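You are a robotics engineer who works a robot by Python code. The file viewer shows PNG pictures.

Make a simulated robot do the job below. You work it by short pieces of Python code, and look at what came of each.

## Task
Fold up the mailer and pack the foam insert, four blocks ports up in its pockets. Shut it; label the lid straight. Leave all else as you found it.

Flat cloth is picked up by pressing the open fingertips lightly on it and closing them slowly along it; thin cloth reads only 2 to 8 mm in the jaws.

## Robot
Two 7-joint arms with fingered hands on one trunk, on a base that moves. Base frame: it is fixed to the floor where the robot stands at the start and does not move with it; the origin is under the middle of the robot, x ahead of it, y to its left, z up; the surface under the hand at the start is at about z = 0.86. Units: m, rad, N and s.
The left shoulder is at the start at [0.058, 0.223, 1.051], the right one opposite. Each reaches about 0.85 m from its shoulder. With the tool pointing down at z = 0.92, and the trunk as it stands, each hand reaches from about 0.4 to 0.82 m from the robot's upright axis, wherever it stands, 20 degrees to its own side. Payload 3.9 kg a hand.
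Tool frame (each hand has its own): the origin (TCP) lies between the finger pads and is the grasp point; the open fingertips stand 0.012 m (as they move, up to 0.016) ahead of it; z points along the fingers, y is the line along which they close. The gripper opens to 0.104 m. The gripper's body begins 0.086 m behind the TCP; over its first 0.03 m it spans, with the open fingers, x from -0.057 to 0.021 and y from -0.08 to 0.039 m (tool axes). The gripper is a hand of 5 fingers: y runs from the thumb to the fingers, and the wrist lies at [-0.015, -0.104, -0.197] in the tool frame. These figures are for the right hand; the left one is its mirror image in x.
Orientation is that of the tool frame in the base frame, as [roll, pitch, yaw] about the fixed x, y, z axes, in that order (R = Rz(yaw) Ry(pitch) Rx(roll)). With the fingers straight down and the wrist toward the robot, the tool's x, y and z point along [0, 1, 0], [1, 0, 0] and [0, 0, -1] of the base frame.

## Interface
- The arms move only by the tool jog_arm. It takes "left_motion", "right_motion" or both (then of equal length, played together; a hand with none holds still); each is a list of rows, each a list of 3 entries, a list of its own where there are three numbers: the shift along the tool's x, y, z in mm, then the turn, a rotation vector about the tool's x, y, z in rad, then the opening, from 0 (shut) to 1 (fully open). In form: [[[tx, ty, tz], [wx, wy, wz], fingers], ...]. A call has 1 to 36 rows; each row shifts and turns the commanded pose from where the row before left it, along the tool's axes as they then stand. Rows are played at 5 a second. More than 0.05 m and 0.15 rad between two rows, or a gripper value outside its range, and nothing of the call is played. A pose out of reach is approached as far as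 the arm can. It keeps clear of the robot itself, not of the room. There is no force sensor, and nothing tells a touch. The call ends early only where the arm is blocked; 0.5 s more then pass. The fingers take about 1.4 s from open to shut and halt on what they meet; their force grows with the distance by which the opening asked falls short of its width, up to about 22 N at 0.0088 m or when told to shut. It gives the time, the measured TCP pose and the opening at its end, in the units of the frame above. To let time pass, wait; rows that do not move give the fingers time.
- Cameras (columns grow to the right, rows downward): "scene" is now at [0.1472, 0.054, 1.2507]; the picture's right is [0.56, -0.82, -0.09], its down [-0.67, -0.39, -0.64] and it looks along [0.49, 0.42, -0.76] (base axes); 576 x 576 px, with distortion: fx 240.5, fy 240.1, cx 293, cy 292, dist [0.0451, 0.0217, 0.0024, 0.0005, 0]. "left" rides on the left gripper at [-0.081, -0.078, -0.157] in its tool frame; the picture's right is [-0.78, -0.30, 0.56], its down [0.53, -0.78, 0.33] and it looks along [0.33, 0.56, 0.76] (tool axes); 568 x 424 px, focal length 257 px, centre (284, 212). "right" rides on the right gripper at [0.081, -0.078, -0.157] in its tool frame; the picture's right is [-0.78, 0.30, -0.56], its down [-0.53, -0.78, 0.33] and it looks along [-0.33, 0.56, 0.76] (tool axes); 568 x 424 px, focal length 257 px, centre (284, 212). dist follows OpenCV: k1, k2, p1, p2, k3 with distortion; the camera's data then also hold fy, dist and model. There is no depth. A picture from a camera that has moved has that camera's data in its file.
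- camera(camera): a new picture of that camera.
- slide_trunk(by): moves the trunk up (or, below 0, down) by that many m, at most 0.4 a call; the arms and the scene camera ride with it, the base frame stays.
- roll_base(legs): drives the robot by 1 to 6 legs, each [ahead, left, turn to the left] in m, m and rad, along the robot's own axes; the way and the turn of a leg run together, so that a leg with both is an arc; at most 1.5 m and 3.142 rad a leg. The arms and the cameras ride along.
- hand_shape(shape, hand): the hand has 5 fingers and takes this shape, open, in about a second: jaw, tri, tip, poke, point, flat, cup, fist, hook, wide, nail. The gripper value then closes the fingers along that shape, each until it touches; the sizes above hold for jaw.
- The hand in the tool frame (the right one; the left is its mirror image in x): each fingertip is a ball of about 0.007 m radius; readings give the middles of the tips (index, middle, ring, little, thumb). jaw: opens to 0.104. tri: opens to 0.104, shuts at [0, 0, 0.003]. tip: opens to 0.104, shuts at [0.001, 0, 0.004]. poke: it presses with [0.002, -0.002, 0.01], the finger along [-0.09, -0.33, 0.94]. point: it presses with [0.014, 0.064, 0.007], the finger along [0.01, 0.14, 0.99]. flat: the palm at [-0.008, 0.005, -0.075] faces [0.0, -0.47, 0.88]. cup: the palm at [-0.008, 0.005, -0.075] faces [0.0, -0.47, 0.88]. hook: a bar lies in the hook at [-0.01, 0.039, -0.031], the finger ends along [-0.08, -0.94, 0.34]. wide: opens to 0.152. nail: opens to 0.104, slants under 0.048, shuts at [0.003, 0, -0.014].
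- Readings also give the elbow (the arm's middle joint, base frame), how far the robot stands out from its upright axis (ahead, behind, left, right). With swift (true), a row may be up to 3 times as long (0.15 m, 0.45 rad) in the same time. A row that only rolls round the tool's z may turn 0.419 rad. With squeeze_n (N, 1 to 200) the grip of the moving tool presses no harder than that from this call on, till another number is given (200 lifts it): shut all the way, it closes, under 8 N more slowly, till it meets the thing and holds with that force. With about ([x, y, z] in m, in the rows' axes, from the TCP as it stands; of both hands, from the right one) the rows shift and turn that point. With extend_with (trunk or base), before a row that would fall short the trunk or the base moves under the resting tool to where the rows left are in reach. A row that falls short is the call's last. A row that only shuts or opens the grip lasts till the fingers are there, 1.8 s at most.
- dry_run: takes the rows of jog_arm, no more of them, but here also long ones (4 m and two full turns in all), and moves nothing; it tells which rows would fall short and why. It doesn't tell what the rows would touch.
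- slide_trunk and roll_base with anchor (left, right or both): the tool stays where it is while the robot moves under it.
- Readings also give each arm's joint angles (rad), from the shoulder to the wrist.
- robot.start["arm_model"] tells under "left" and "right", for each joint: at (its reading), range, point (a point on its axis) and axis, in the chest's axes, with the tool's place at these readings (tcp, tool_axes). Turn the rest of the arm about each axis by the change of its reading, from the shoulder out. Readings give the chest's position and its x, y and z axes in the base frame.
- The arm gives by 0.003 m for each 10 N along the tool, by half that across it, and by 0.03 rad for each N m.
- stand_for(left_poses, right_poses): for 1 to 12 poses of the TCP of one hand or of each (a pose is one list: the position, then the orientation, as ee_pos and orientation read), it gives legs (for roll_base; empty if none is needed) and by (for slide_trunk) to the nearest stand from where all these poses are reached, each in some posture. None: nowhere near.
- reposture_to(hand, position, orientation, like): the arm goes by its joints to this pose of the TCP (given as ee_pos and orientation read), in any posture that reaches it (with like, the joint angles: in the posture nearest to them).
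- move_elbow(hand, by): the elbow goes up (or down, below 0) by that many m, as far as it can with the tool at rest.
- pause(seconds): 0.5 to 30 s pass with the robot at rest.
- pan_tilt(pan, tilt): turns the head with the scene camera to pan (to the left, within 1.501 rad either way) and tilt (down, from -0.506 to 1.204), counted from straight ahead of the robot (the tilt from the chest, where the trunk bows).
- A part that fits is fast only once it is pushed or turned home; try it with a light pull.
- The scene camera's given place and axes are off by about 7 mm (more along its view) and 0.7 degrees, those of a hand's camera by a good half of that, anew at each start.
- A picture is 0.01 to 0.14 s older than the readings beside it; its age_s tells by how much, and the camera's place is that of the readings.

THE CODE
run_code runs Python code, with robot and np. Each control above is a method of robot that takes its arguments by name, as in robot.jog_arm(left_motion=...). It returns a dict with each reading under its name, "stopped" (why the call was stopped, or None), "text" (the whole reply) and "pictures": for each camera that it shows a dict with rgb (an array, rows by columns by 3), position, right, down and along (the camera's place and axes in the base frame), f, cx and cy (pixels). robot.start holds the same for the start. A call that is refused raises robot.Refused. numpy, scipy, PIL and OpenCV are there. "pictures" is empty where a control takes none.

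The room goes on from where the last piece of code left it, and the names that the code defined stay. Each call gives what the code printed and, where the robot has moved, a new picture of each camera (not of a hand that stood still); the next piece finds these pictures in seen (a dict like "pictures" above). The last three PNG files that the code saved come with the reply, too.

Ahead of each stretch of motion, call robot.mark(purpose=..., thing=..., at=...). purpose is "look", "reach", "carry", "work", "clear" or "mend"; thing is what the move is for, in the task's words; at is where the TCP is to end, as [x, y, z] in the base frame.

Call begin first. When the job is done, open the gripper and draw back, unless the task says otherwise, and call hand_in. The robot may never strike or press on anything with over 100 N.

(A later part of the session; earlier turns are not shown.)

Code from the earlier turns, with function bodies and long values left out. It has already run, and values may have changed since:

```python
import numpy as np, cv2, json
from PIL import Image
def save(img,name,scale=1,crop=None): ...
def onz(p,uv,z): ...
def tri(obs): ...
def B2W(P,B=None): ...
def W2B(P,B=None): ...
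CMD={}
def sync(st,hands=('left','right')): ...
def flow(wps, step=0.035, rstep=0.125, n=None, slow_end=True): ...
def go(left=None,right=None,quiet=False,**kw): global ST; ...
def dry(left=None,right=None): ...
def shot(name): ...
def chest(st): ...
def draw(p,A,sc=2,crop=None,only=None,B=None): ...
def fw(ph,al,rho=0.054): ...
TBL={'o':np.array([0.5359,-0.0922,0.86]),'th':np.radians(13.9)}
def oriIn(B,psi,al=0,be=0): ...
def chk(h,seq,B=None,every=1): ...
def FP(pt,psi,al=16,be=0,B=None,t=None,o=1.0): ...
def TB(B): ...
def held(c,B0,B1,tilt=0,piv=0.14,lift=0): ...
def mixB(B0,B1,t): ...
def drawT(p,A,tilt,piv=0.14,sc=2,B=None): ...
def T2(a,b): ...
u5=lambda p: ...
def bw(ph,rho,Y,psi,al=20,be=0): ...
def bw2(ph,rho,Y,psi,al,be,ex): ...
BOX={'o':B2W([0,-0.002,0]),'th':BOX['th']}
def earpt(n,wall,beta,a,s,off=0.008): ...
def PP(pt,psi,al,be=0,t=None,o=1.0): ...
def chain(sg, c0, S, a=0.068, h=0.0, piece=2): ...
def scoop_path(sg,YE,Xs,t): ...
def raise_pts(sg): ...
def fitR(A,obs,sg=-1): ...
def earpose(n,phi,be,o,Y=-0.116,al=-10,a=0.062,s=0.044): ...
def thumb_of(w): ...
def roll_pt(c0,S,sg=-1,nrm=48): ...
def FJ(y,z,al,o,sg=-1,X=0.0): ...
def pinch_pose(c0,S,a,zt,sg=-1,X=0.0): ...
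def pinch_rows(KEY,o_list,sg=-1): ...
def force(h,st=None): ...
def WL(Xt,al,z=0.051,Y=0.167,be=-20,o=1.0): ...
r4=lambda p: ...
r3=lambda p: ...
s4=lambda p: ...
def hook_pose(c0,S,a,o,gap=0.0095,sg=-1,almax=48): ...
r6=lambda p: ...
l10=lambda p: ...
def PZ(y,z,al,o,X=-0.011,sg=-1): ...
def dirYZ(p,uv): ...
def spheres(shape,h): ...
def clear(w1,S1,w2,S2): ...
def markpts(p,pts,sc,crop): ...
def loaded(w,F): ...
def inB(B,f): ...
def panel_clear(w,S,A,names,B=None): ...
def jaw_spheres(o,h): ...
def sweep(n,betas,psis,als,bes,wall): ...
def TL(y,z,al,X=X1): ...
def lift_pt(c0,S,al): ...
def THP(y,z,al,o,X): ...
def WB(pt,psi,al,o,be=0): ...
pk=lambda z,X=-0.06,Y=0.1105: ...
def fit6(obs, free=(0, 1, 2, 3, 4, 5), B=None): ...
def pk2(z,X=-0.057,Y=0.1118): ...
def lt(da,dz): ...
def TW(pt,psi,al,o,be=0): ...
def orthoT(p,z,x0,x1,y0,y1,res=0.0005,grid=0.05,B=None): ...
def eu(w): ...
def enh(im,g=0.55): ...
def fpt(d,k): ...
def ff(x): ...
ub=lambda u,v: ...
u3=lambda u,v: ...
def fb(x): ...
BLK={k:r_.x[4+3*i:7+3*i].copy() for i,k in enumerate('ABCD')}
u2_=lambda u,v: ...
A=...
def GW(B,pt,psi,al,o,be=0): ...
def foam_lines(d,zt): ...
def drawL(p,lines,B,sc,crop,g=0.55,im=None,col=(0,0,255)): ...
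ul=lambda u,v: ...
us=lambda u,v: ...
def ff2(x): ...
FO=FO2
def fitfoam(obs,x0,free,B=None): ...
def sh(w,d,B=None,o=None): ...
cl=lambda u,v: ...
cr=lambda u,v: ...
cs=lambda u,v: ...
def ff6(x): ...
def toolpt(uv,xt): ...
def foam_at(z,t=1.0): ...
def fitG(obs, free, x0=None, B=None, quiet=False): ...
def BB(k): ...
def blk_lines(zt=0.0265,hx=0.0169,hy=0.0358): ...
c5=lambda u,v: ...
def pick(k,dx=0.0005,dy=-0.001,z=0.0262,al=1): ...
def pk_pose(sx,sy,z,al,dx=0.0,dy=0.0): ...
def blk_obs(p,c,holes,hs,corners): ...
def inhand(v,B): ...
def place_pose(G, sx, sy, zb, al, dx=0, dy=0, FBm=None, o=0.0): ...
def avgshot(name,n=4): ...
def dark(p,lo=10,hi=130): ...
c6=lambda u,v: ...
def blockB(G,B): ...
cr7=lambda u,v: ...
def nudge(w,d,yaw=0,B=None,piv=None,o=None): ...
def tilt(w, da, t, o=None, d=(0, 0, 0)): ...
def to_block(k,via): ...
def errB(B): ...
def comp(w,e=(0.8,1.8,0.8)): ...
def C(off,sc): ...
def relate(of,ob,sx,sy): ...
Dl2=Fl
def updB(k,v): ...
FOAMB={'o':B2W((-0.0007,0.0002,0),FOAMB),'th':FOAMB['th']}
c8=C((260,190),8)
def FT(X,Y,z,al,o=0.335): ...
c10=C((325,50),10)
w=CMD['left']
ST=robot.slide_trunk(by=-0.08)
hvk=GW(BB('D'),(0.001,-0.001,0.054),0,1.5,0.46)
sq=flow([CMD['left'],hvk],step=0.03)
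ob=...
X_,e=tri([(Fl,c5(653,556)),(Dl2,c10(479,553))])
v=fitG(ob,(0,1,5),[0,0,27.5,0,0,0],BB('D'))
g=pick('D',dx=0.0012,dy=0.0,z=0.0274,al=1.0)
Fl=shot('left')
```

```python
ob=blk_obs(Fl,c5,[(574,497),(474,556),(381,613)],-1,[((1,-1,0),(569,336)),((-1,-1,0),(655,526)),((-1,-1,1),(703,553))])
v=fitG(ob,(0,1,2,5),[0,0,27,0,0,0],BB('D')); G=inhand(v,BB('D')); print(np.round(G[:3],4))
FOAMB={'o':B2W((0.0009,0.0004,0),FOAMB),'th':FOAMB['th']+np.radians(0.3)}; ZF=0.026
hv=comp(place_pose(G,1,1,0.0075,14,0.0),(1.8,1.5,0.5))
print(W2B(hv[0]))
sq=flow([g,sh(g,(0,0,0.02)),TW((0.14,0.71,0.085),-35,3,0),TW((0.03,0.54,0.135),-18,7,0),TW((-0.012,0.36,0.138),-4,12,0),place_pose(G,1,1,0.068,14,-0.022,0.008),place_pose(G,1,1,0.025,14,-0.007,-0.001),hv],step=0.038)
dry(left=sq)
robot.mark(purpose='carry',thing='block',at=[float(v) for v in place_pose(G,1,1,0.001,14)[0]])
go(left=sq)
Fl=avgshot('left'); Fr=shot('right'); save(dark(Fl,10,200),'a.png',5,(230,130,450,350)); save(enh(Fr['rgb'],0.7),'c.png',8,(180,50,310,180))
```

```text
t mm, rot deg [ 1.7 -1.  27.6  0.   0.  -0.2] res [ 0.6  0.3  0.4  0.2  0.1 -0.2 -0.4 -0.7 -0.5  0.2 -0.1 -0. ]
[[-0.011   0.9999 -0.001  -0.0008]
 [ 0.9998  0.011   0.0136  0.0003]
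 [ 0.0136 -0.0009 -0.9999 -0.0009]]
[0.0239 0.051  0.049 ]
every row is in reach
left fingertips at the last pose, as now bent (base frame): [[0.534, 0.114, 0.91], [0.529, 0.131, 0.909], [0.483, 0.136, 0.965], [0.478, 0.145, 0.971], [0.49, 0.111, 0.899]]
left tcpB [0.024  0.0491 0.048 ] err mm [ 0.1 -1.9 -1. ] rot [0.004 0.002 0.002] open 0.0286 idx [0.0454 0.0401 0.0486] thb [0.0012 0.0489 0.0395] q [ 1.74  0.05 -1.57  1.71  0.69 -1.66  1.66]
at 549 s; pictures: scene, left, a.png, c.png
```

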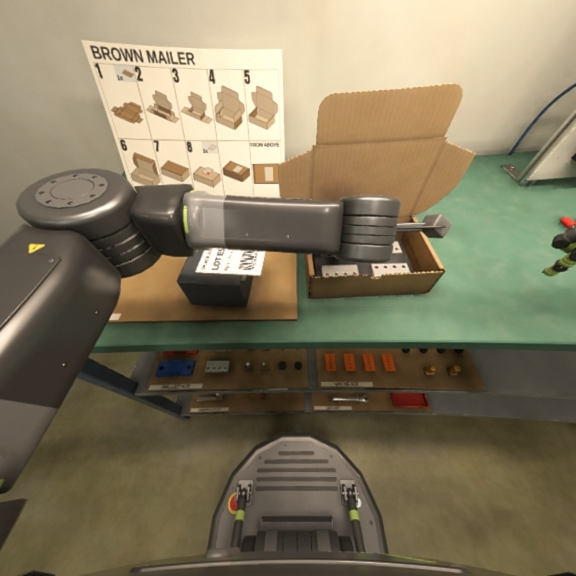

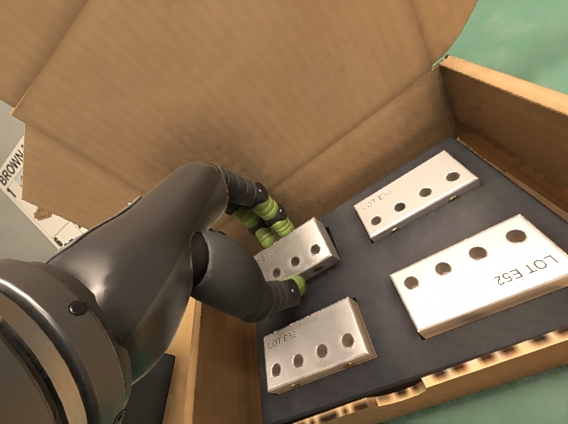

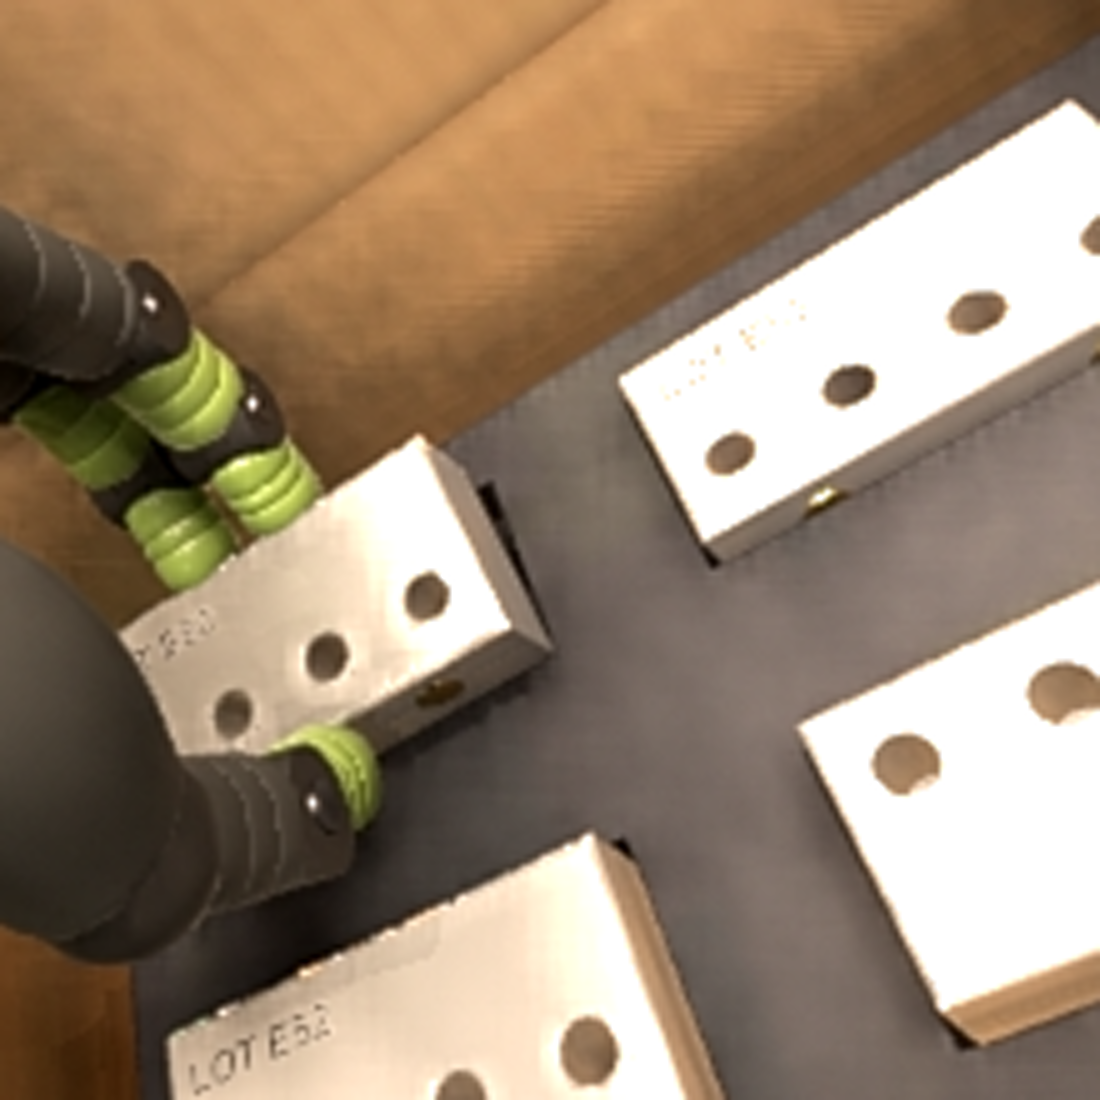

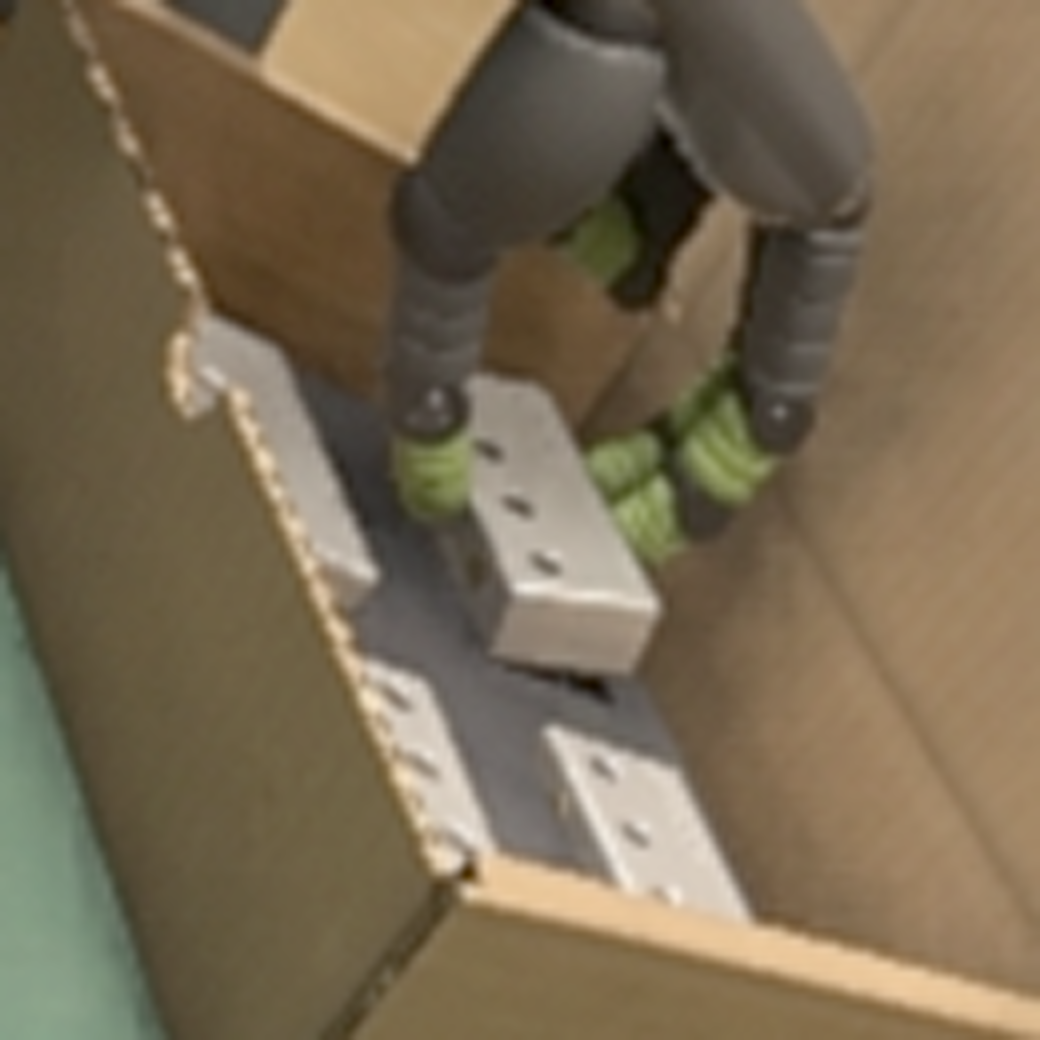

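```python
cL=C((230,130),5); cR=C((180,50),8)
of=[(Fl,fpt(FO,k),cL(*uv)) for k,uv in[((1,1,1,0,0),(491,480)),((1,-1,0,0,0),(713,570)),((-1,1,0,0,0),(624,838)),((-1,-1,1,0,0),(962,1052))]]
of+=[(Fl,[fpt(FO,(1,1,2,2,0)),fpt(FO,(1,-1,2,2,0))],cL(*uv)) for uv in[(445,442),(1098,40)]]+[(Fl,[fpt(FO,(1,1,2,2,0)),fpt(FO,(-1,1,2,2,0))],cL(134,1030))]
of+=[(Fr,fpt(FO,(1,1,1,0,0)),cR(618,706))]
ob=blk_obs(Fl,cL,[(426,595),(326,655),(233,713)],-1,[((1,-1,0),(419,434)),((-1,-1,0),(508,626)),((-1,-1,1),(554,651))])+blk_obs(Fr,cR,[(546,565),(517,506),(489,450)],-1,[((1,-1,0),(662,606)),((-1,-1,0),(513,592)),((1,-1,1),(635,676)),((-1,-1,1),(489,657)),((1,1,0),(540,385))])
vf,vb=relate(of,ob,1,1)
```

```text
t mm, rot deg [-0.5 -1.  25.1  0.   0.  -0.2] res [ 0.5  0.4  0.7 -0.   0.   0.4 -0.4 -0.   0.5  0.9 -0.4 -0.5  0.6]
t mm, rot deg [ 25.8  47.8  48.1   1.3 -14.5   1.4] res [ 0.7  0.3  0.5  0.2 -0.  -0.1 -0.5 -0.4 -0.4 -0.5 -0.3 -0.3 -0.5  0.1 -0.4  0.  -0.4 -0.2 -0.3  0.2  0.2 -0.3 -0.8 -0.5 -0.4  0.   1.   0.2]
bottom corners from pocket centre (pocket half 17.95 x 36.95):
(1, -1) [ 15.  -36.3   9.6]
(-1, -1) [-17.7 -37.1   1.2]
(1, 1) [12.9 35.3 11. ]
(-1, 1) [-19.8  34.5   2.5]
at 549 s; pictures: none, as the robot has not moved
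```

```python
w=CMD['left']; go(left=[nudge(w,(2.3,1.5,0.5),-1.1),nudge(w,(2.3,1.5,-2),-1.1),nudge(w,(2.2,1.5,-5),-1.1)])
Fl=avgshot('left'); Fr=shot('right'); save(dark(Fl,15,140),'a.png',12,(290,200,370,290)); save(enh(Fr['rgb'],0.7),'c.png',12,(205,80,290,165))
```

```text
left tcpB [0.027  0.0498 0.0444] err mm [ 0.9 -2.7  0.4] rot [0.002 0.005 0.004] open 0.0277 idx [0.0466 0.0398 0.0464] thb [0.0042 0.05   0.0359] q [ 1.73  0.06 -1.58  1.71  0.68 -1.64  1.64]
at 550 s; pictures: scene, left, a.png, c.png
```

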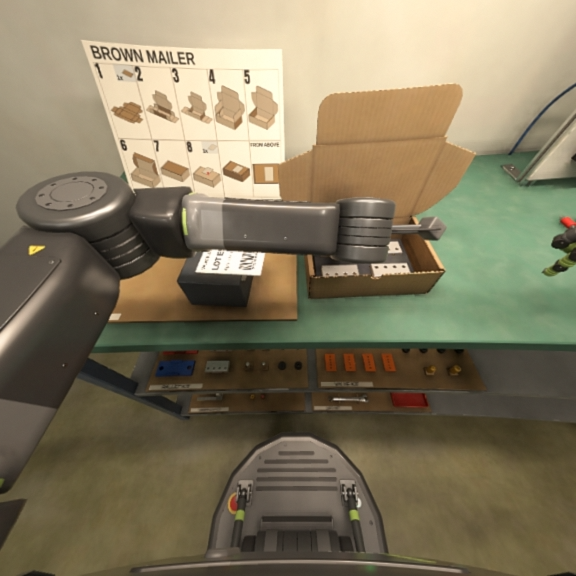

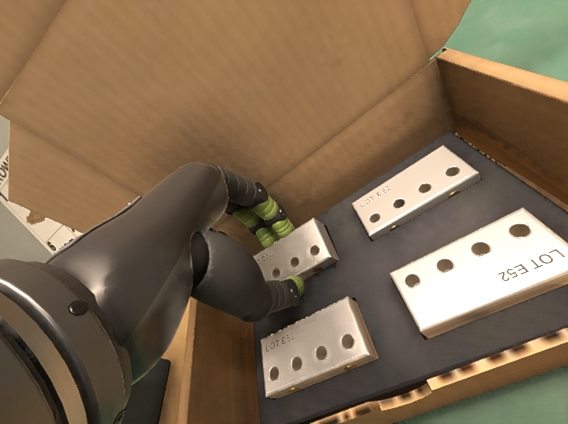

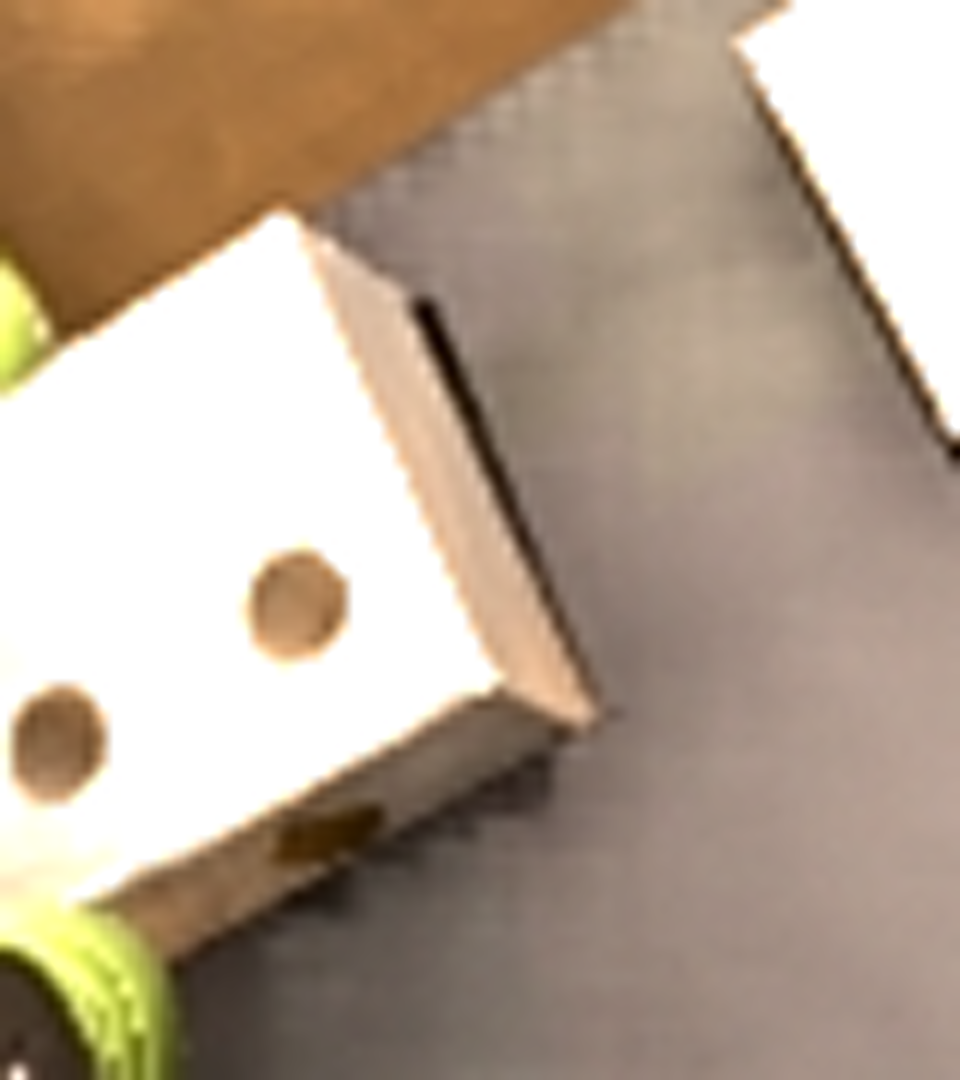

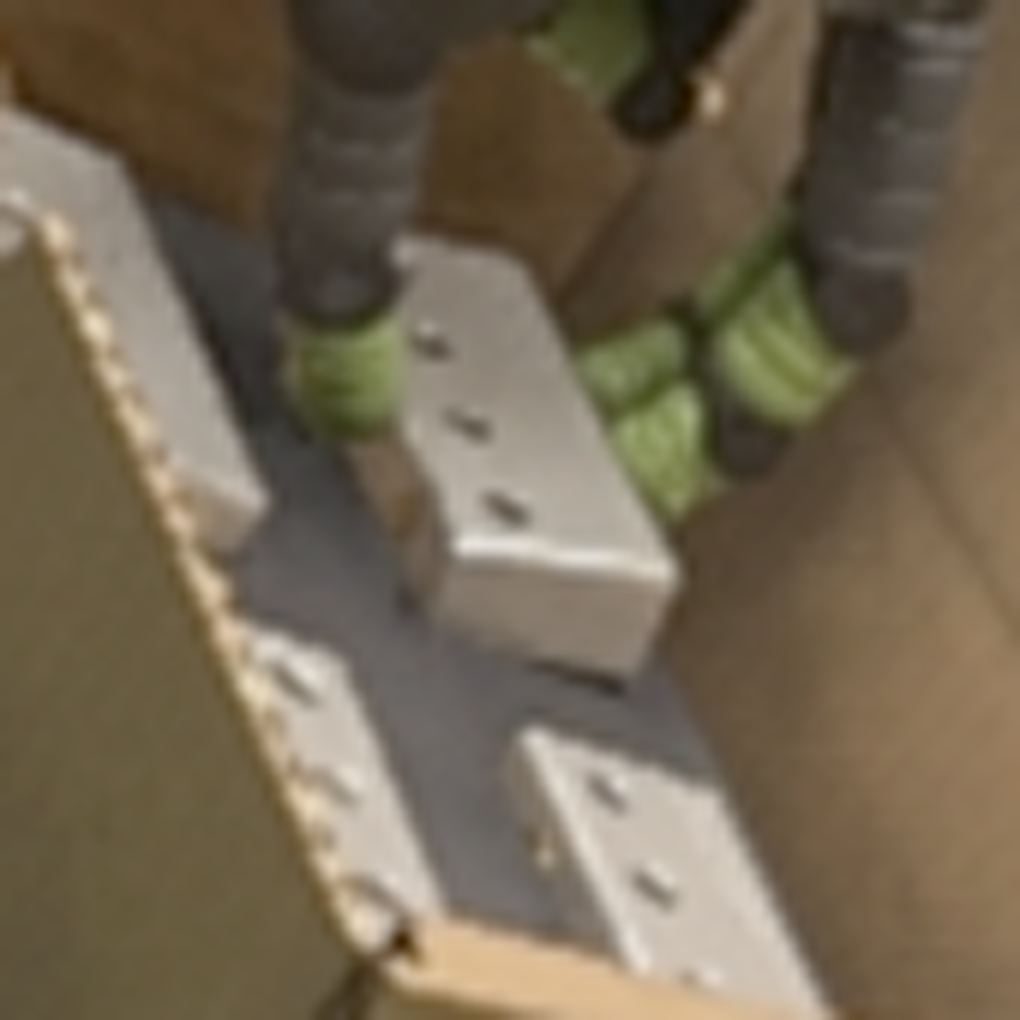

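```python
w=CMD['left']; w1=tilt(w,-2,(0,-0.024,0.003),d=(-0.9,0.3,-1.0)); w3=[w1[0],w1[1],0.335]
go(left=[w1,w1],quiet=True)
robot.mark(purpose='clear',thing='block',at=[float(v) for v in w1[0]+[0,0,0.07]])
go(left=[w3,nudge(w3,(-1,0,4))])
Fl=avgshot('left'); Fr=shot('right'); save(dark(Fl,10,200),'a.png',8,(260,190,380,320)); save(enh(Fr['rgb'],0.7),'c.png',12,(205,80,290,165))
```

```text
left tcpB [0.0251 0.051  0.0449] err mm [ 0.5 -1.8 -1.3] rot [0.006 0.001 0.006] open 0.0367 idx [0.0483 0.0415 0.047 ] thb [-0.0018  0.0506  0.0354] q [ 1.73  0.06 -1.56  1.7   0.72 -1.64  1.62]
at 552 s; pictures: scene, left, a.png, c.png
```

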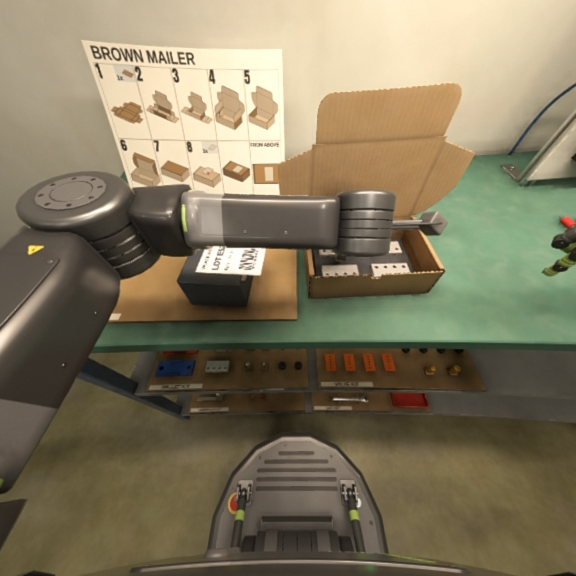

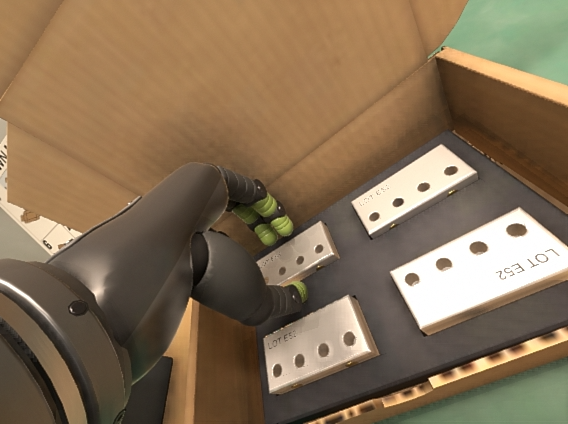

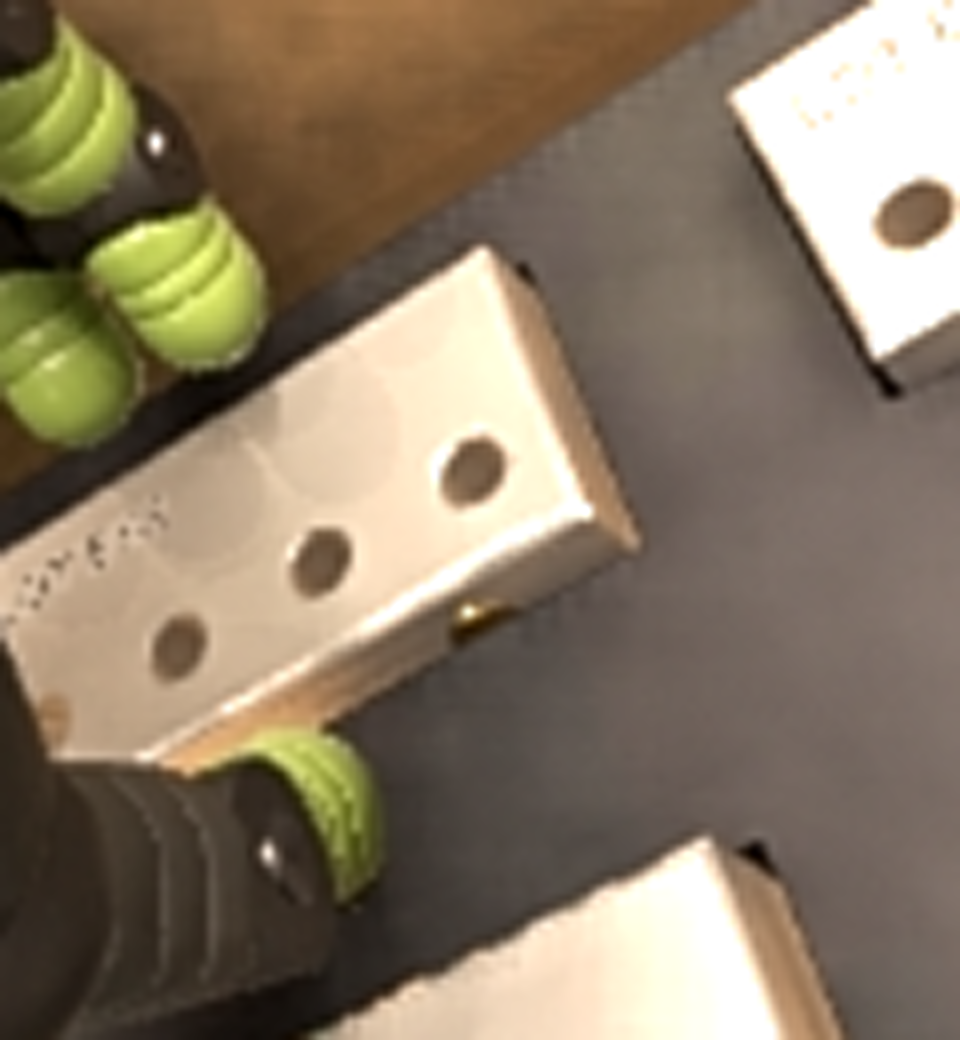

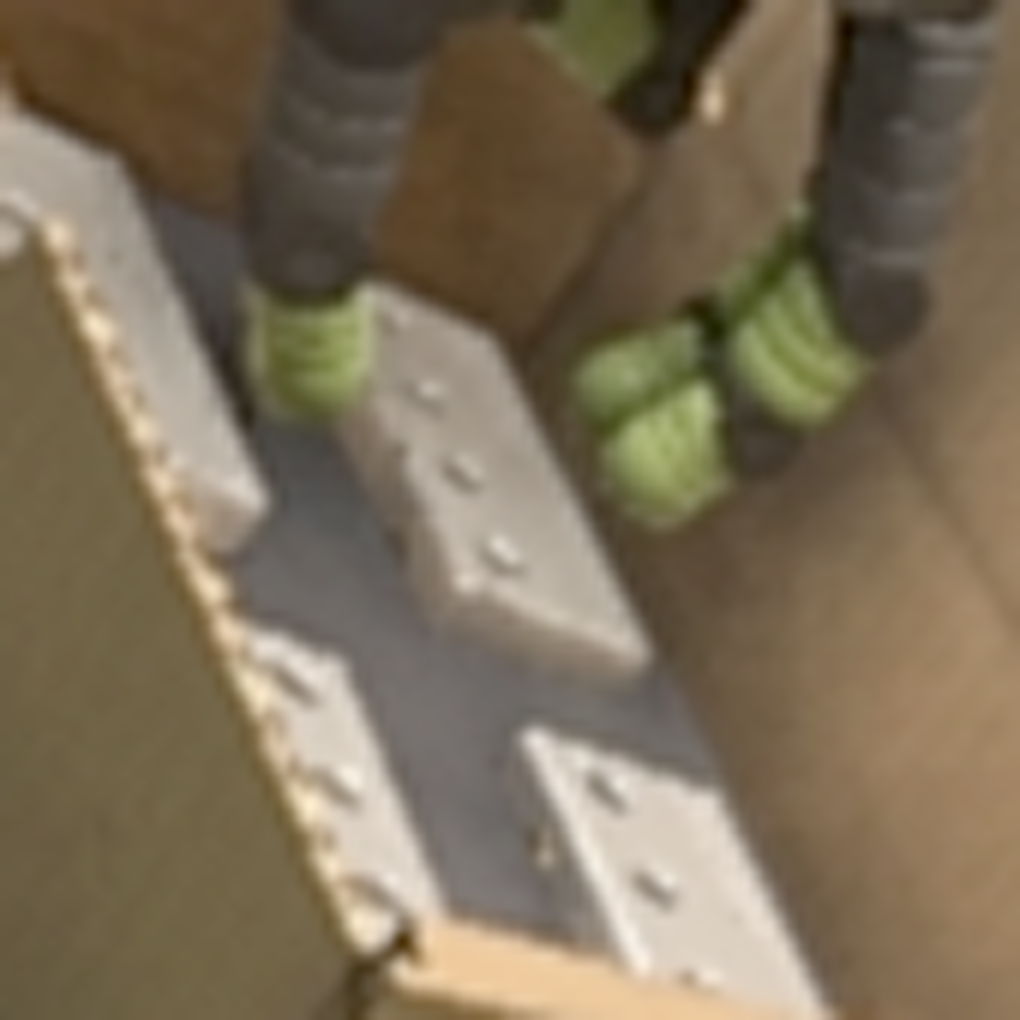

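```python
save(Fl['rgb'],'a.png',3,(240,130,568,410)); Fs=shot('scene')
cR=C((205,80),12)
ob=blk_obs(Fl,c8,[(473,470),(322,562),(179,648)],-1,[((1,-1,0),(485,243)),((-1,-1,0),(590,515))])+blk_obs(Fr,cR,[(503,555),(463,470),(428,390)],-1,[((1,-1,0),(652,662)),((-1,-1,0),(452,590)),((1,1,0),(494,340))])
vb=fitG(ob,(0,1,2,3,4,5),[33,50,35,0,0,0],FOAMB)
```

```text
t mm, rot deg [32.6 48.7 33.9  0.9 -0.5 -0.7] res [ 0.7  0.4  0.2 -0.  -0.2 -0.4 -0.1 -0.1 -0.6 -0.6 -0.8  0.5 -0.6  0.4 -0.7  0.1 -0.4 -0.4  0.5 -0.7  0.5 -0.4]
at 552 s; pictures: a.png
```

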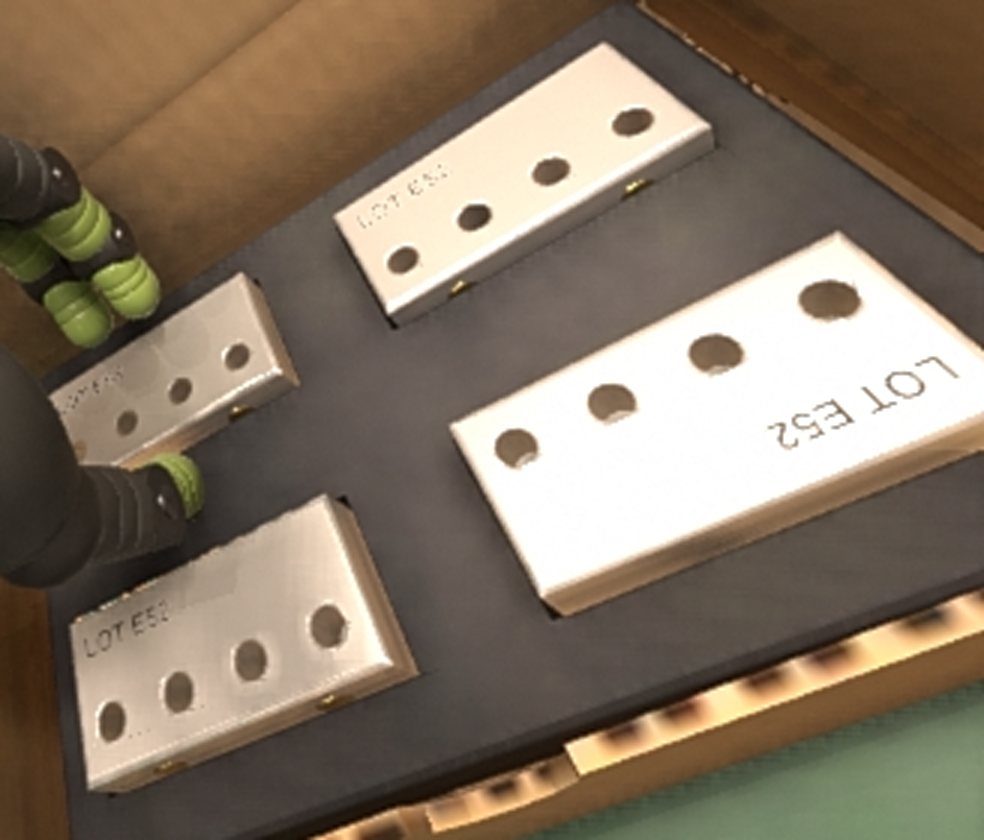

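```python
Fl=avgshot('left'); Fr=avgshot('right'); Fs=avgshot('scene')
Image.fromarray(drawL(Fl,foam_lines(FO,0.0251),FOAMB,2,(0,0,568,424),0.7,im=draw({**Fl,'rgb':enh(Fl['rgb'],0.7)},A,2,only=['L','R','F','B','D']))).save('a.png')
Image.fromarray(draw(Fr,A,4,(160,0,440,220),only=['L','F','R','TU','D'])).save('c.png')
Image.fromarray(draw(Fs,A,4,(270,70,490,310),only=['L','F','R','TU','D','B'])).save('b.png')
```

```text
at 552 s; pictures: a.png, c.png, b.png
```

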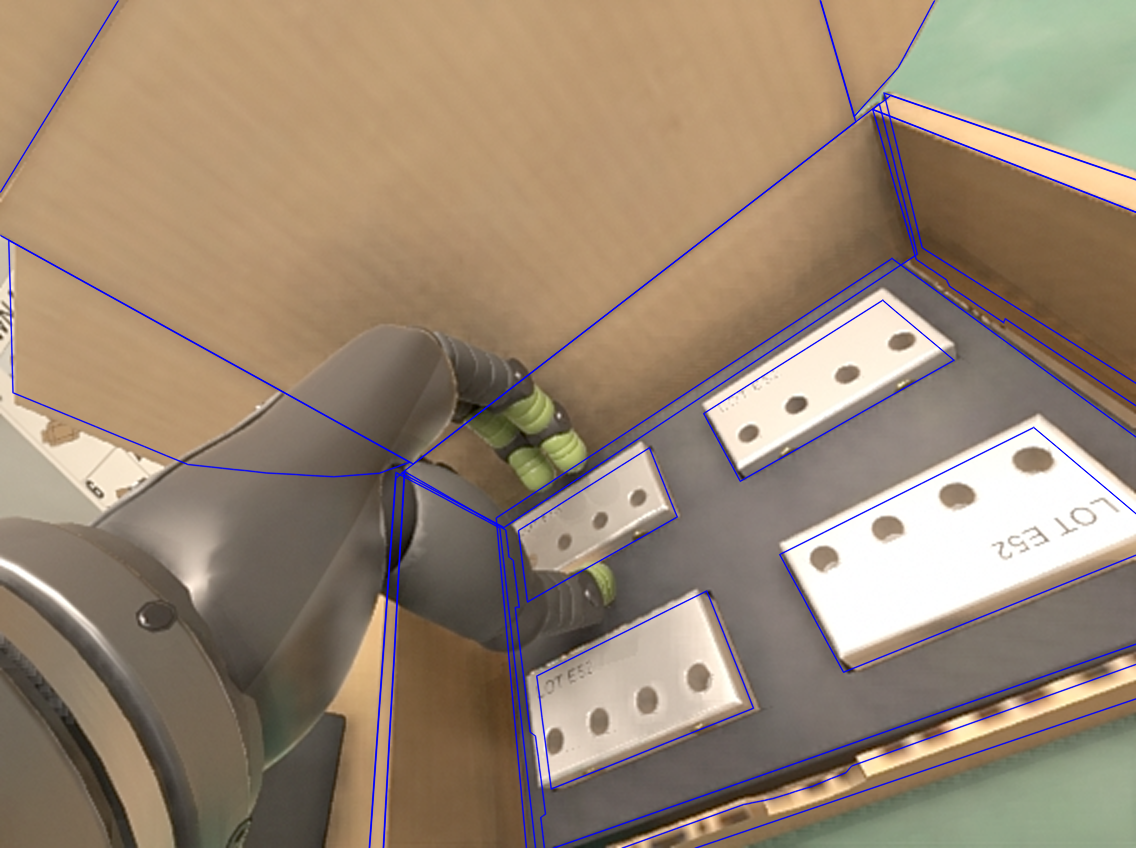

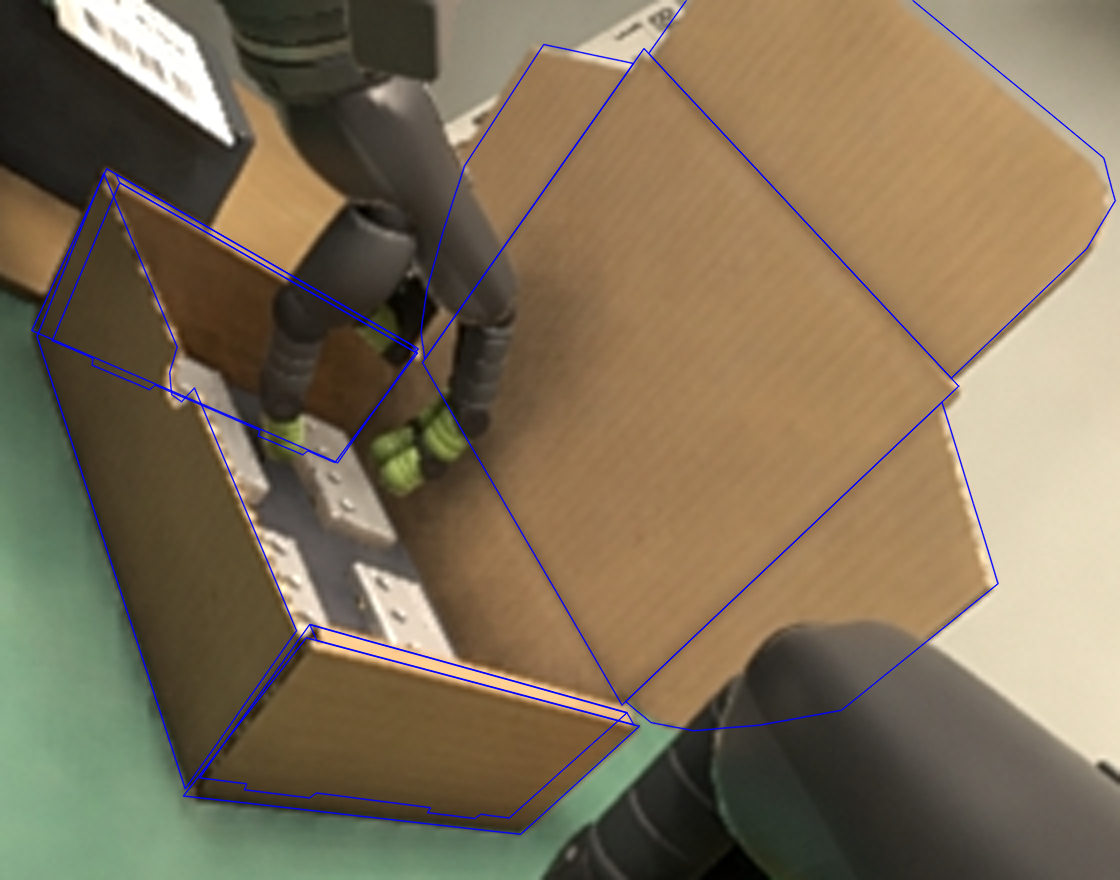

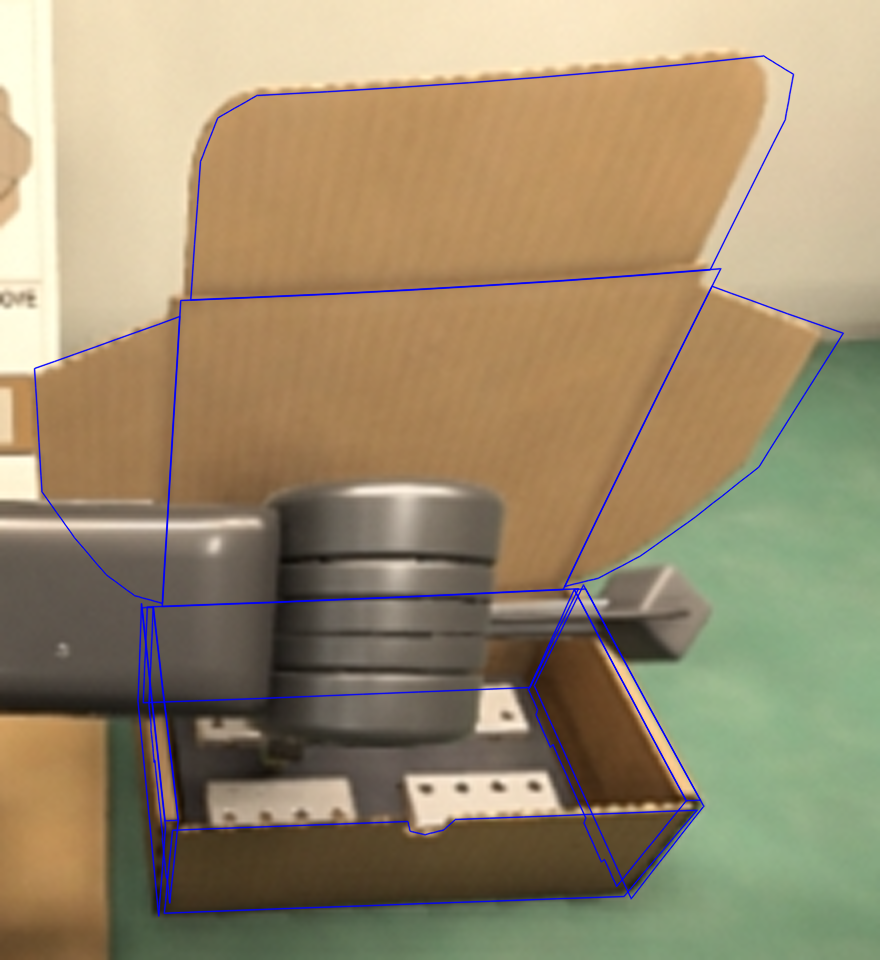

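```python
import inspect
pS=shot('scene'); pL=shot('left'); pR=shot('right')
save(pS['rgb'],'s.png',2); save(pL['rgb'],'l.png',2); save(pR['rgb'],'r.png',2)
```

```text
at 552 s; pictures: s.png, l.png, r.png
```

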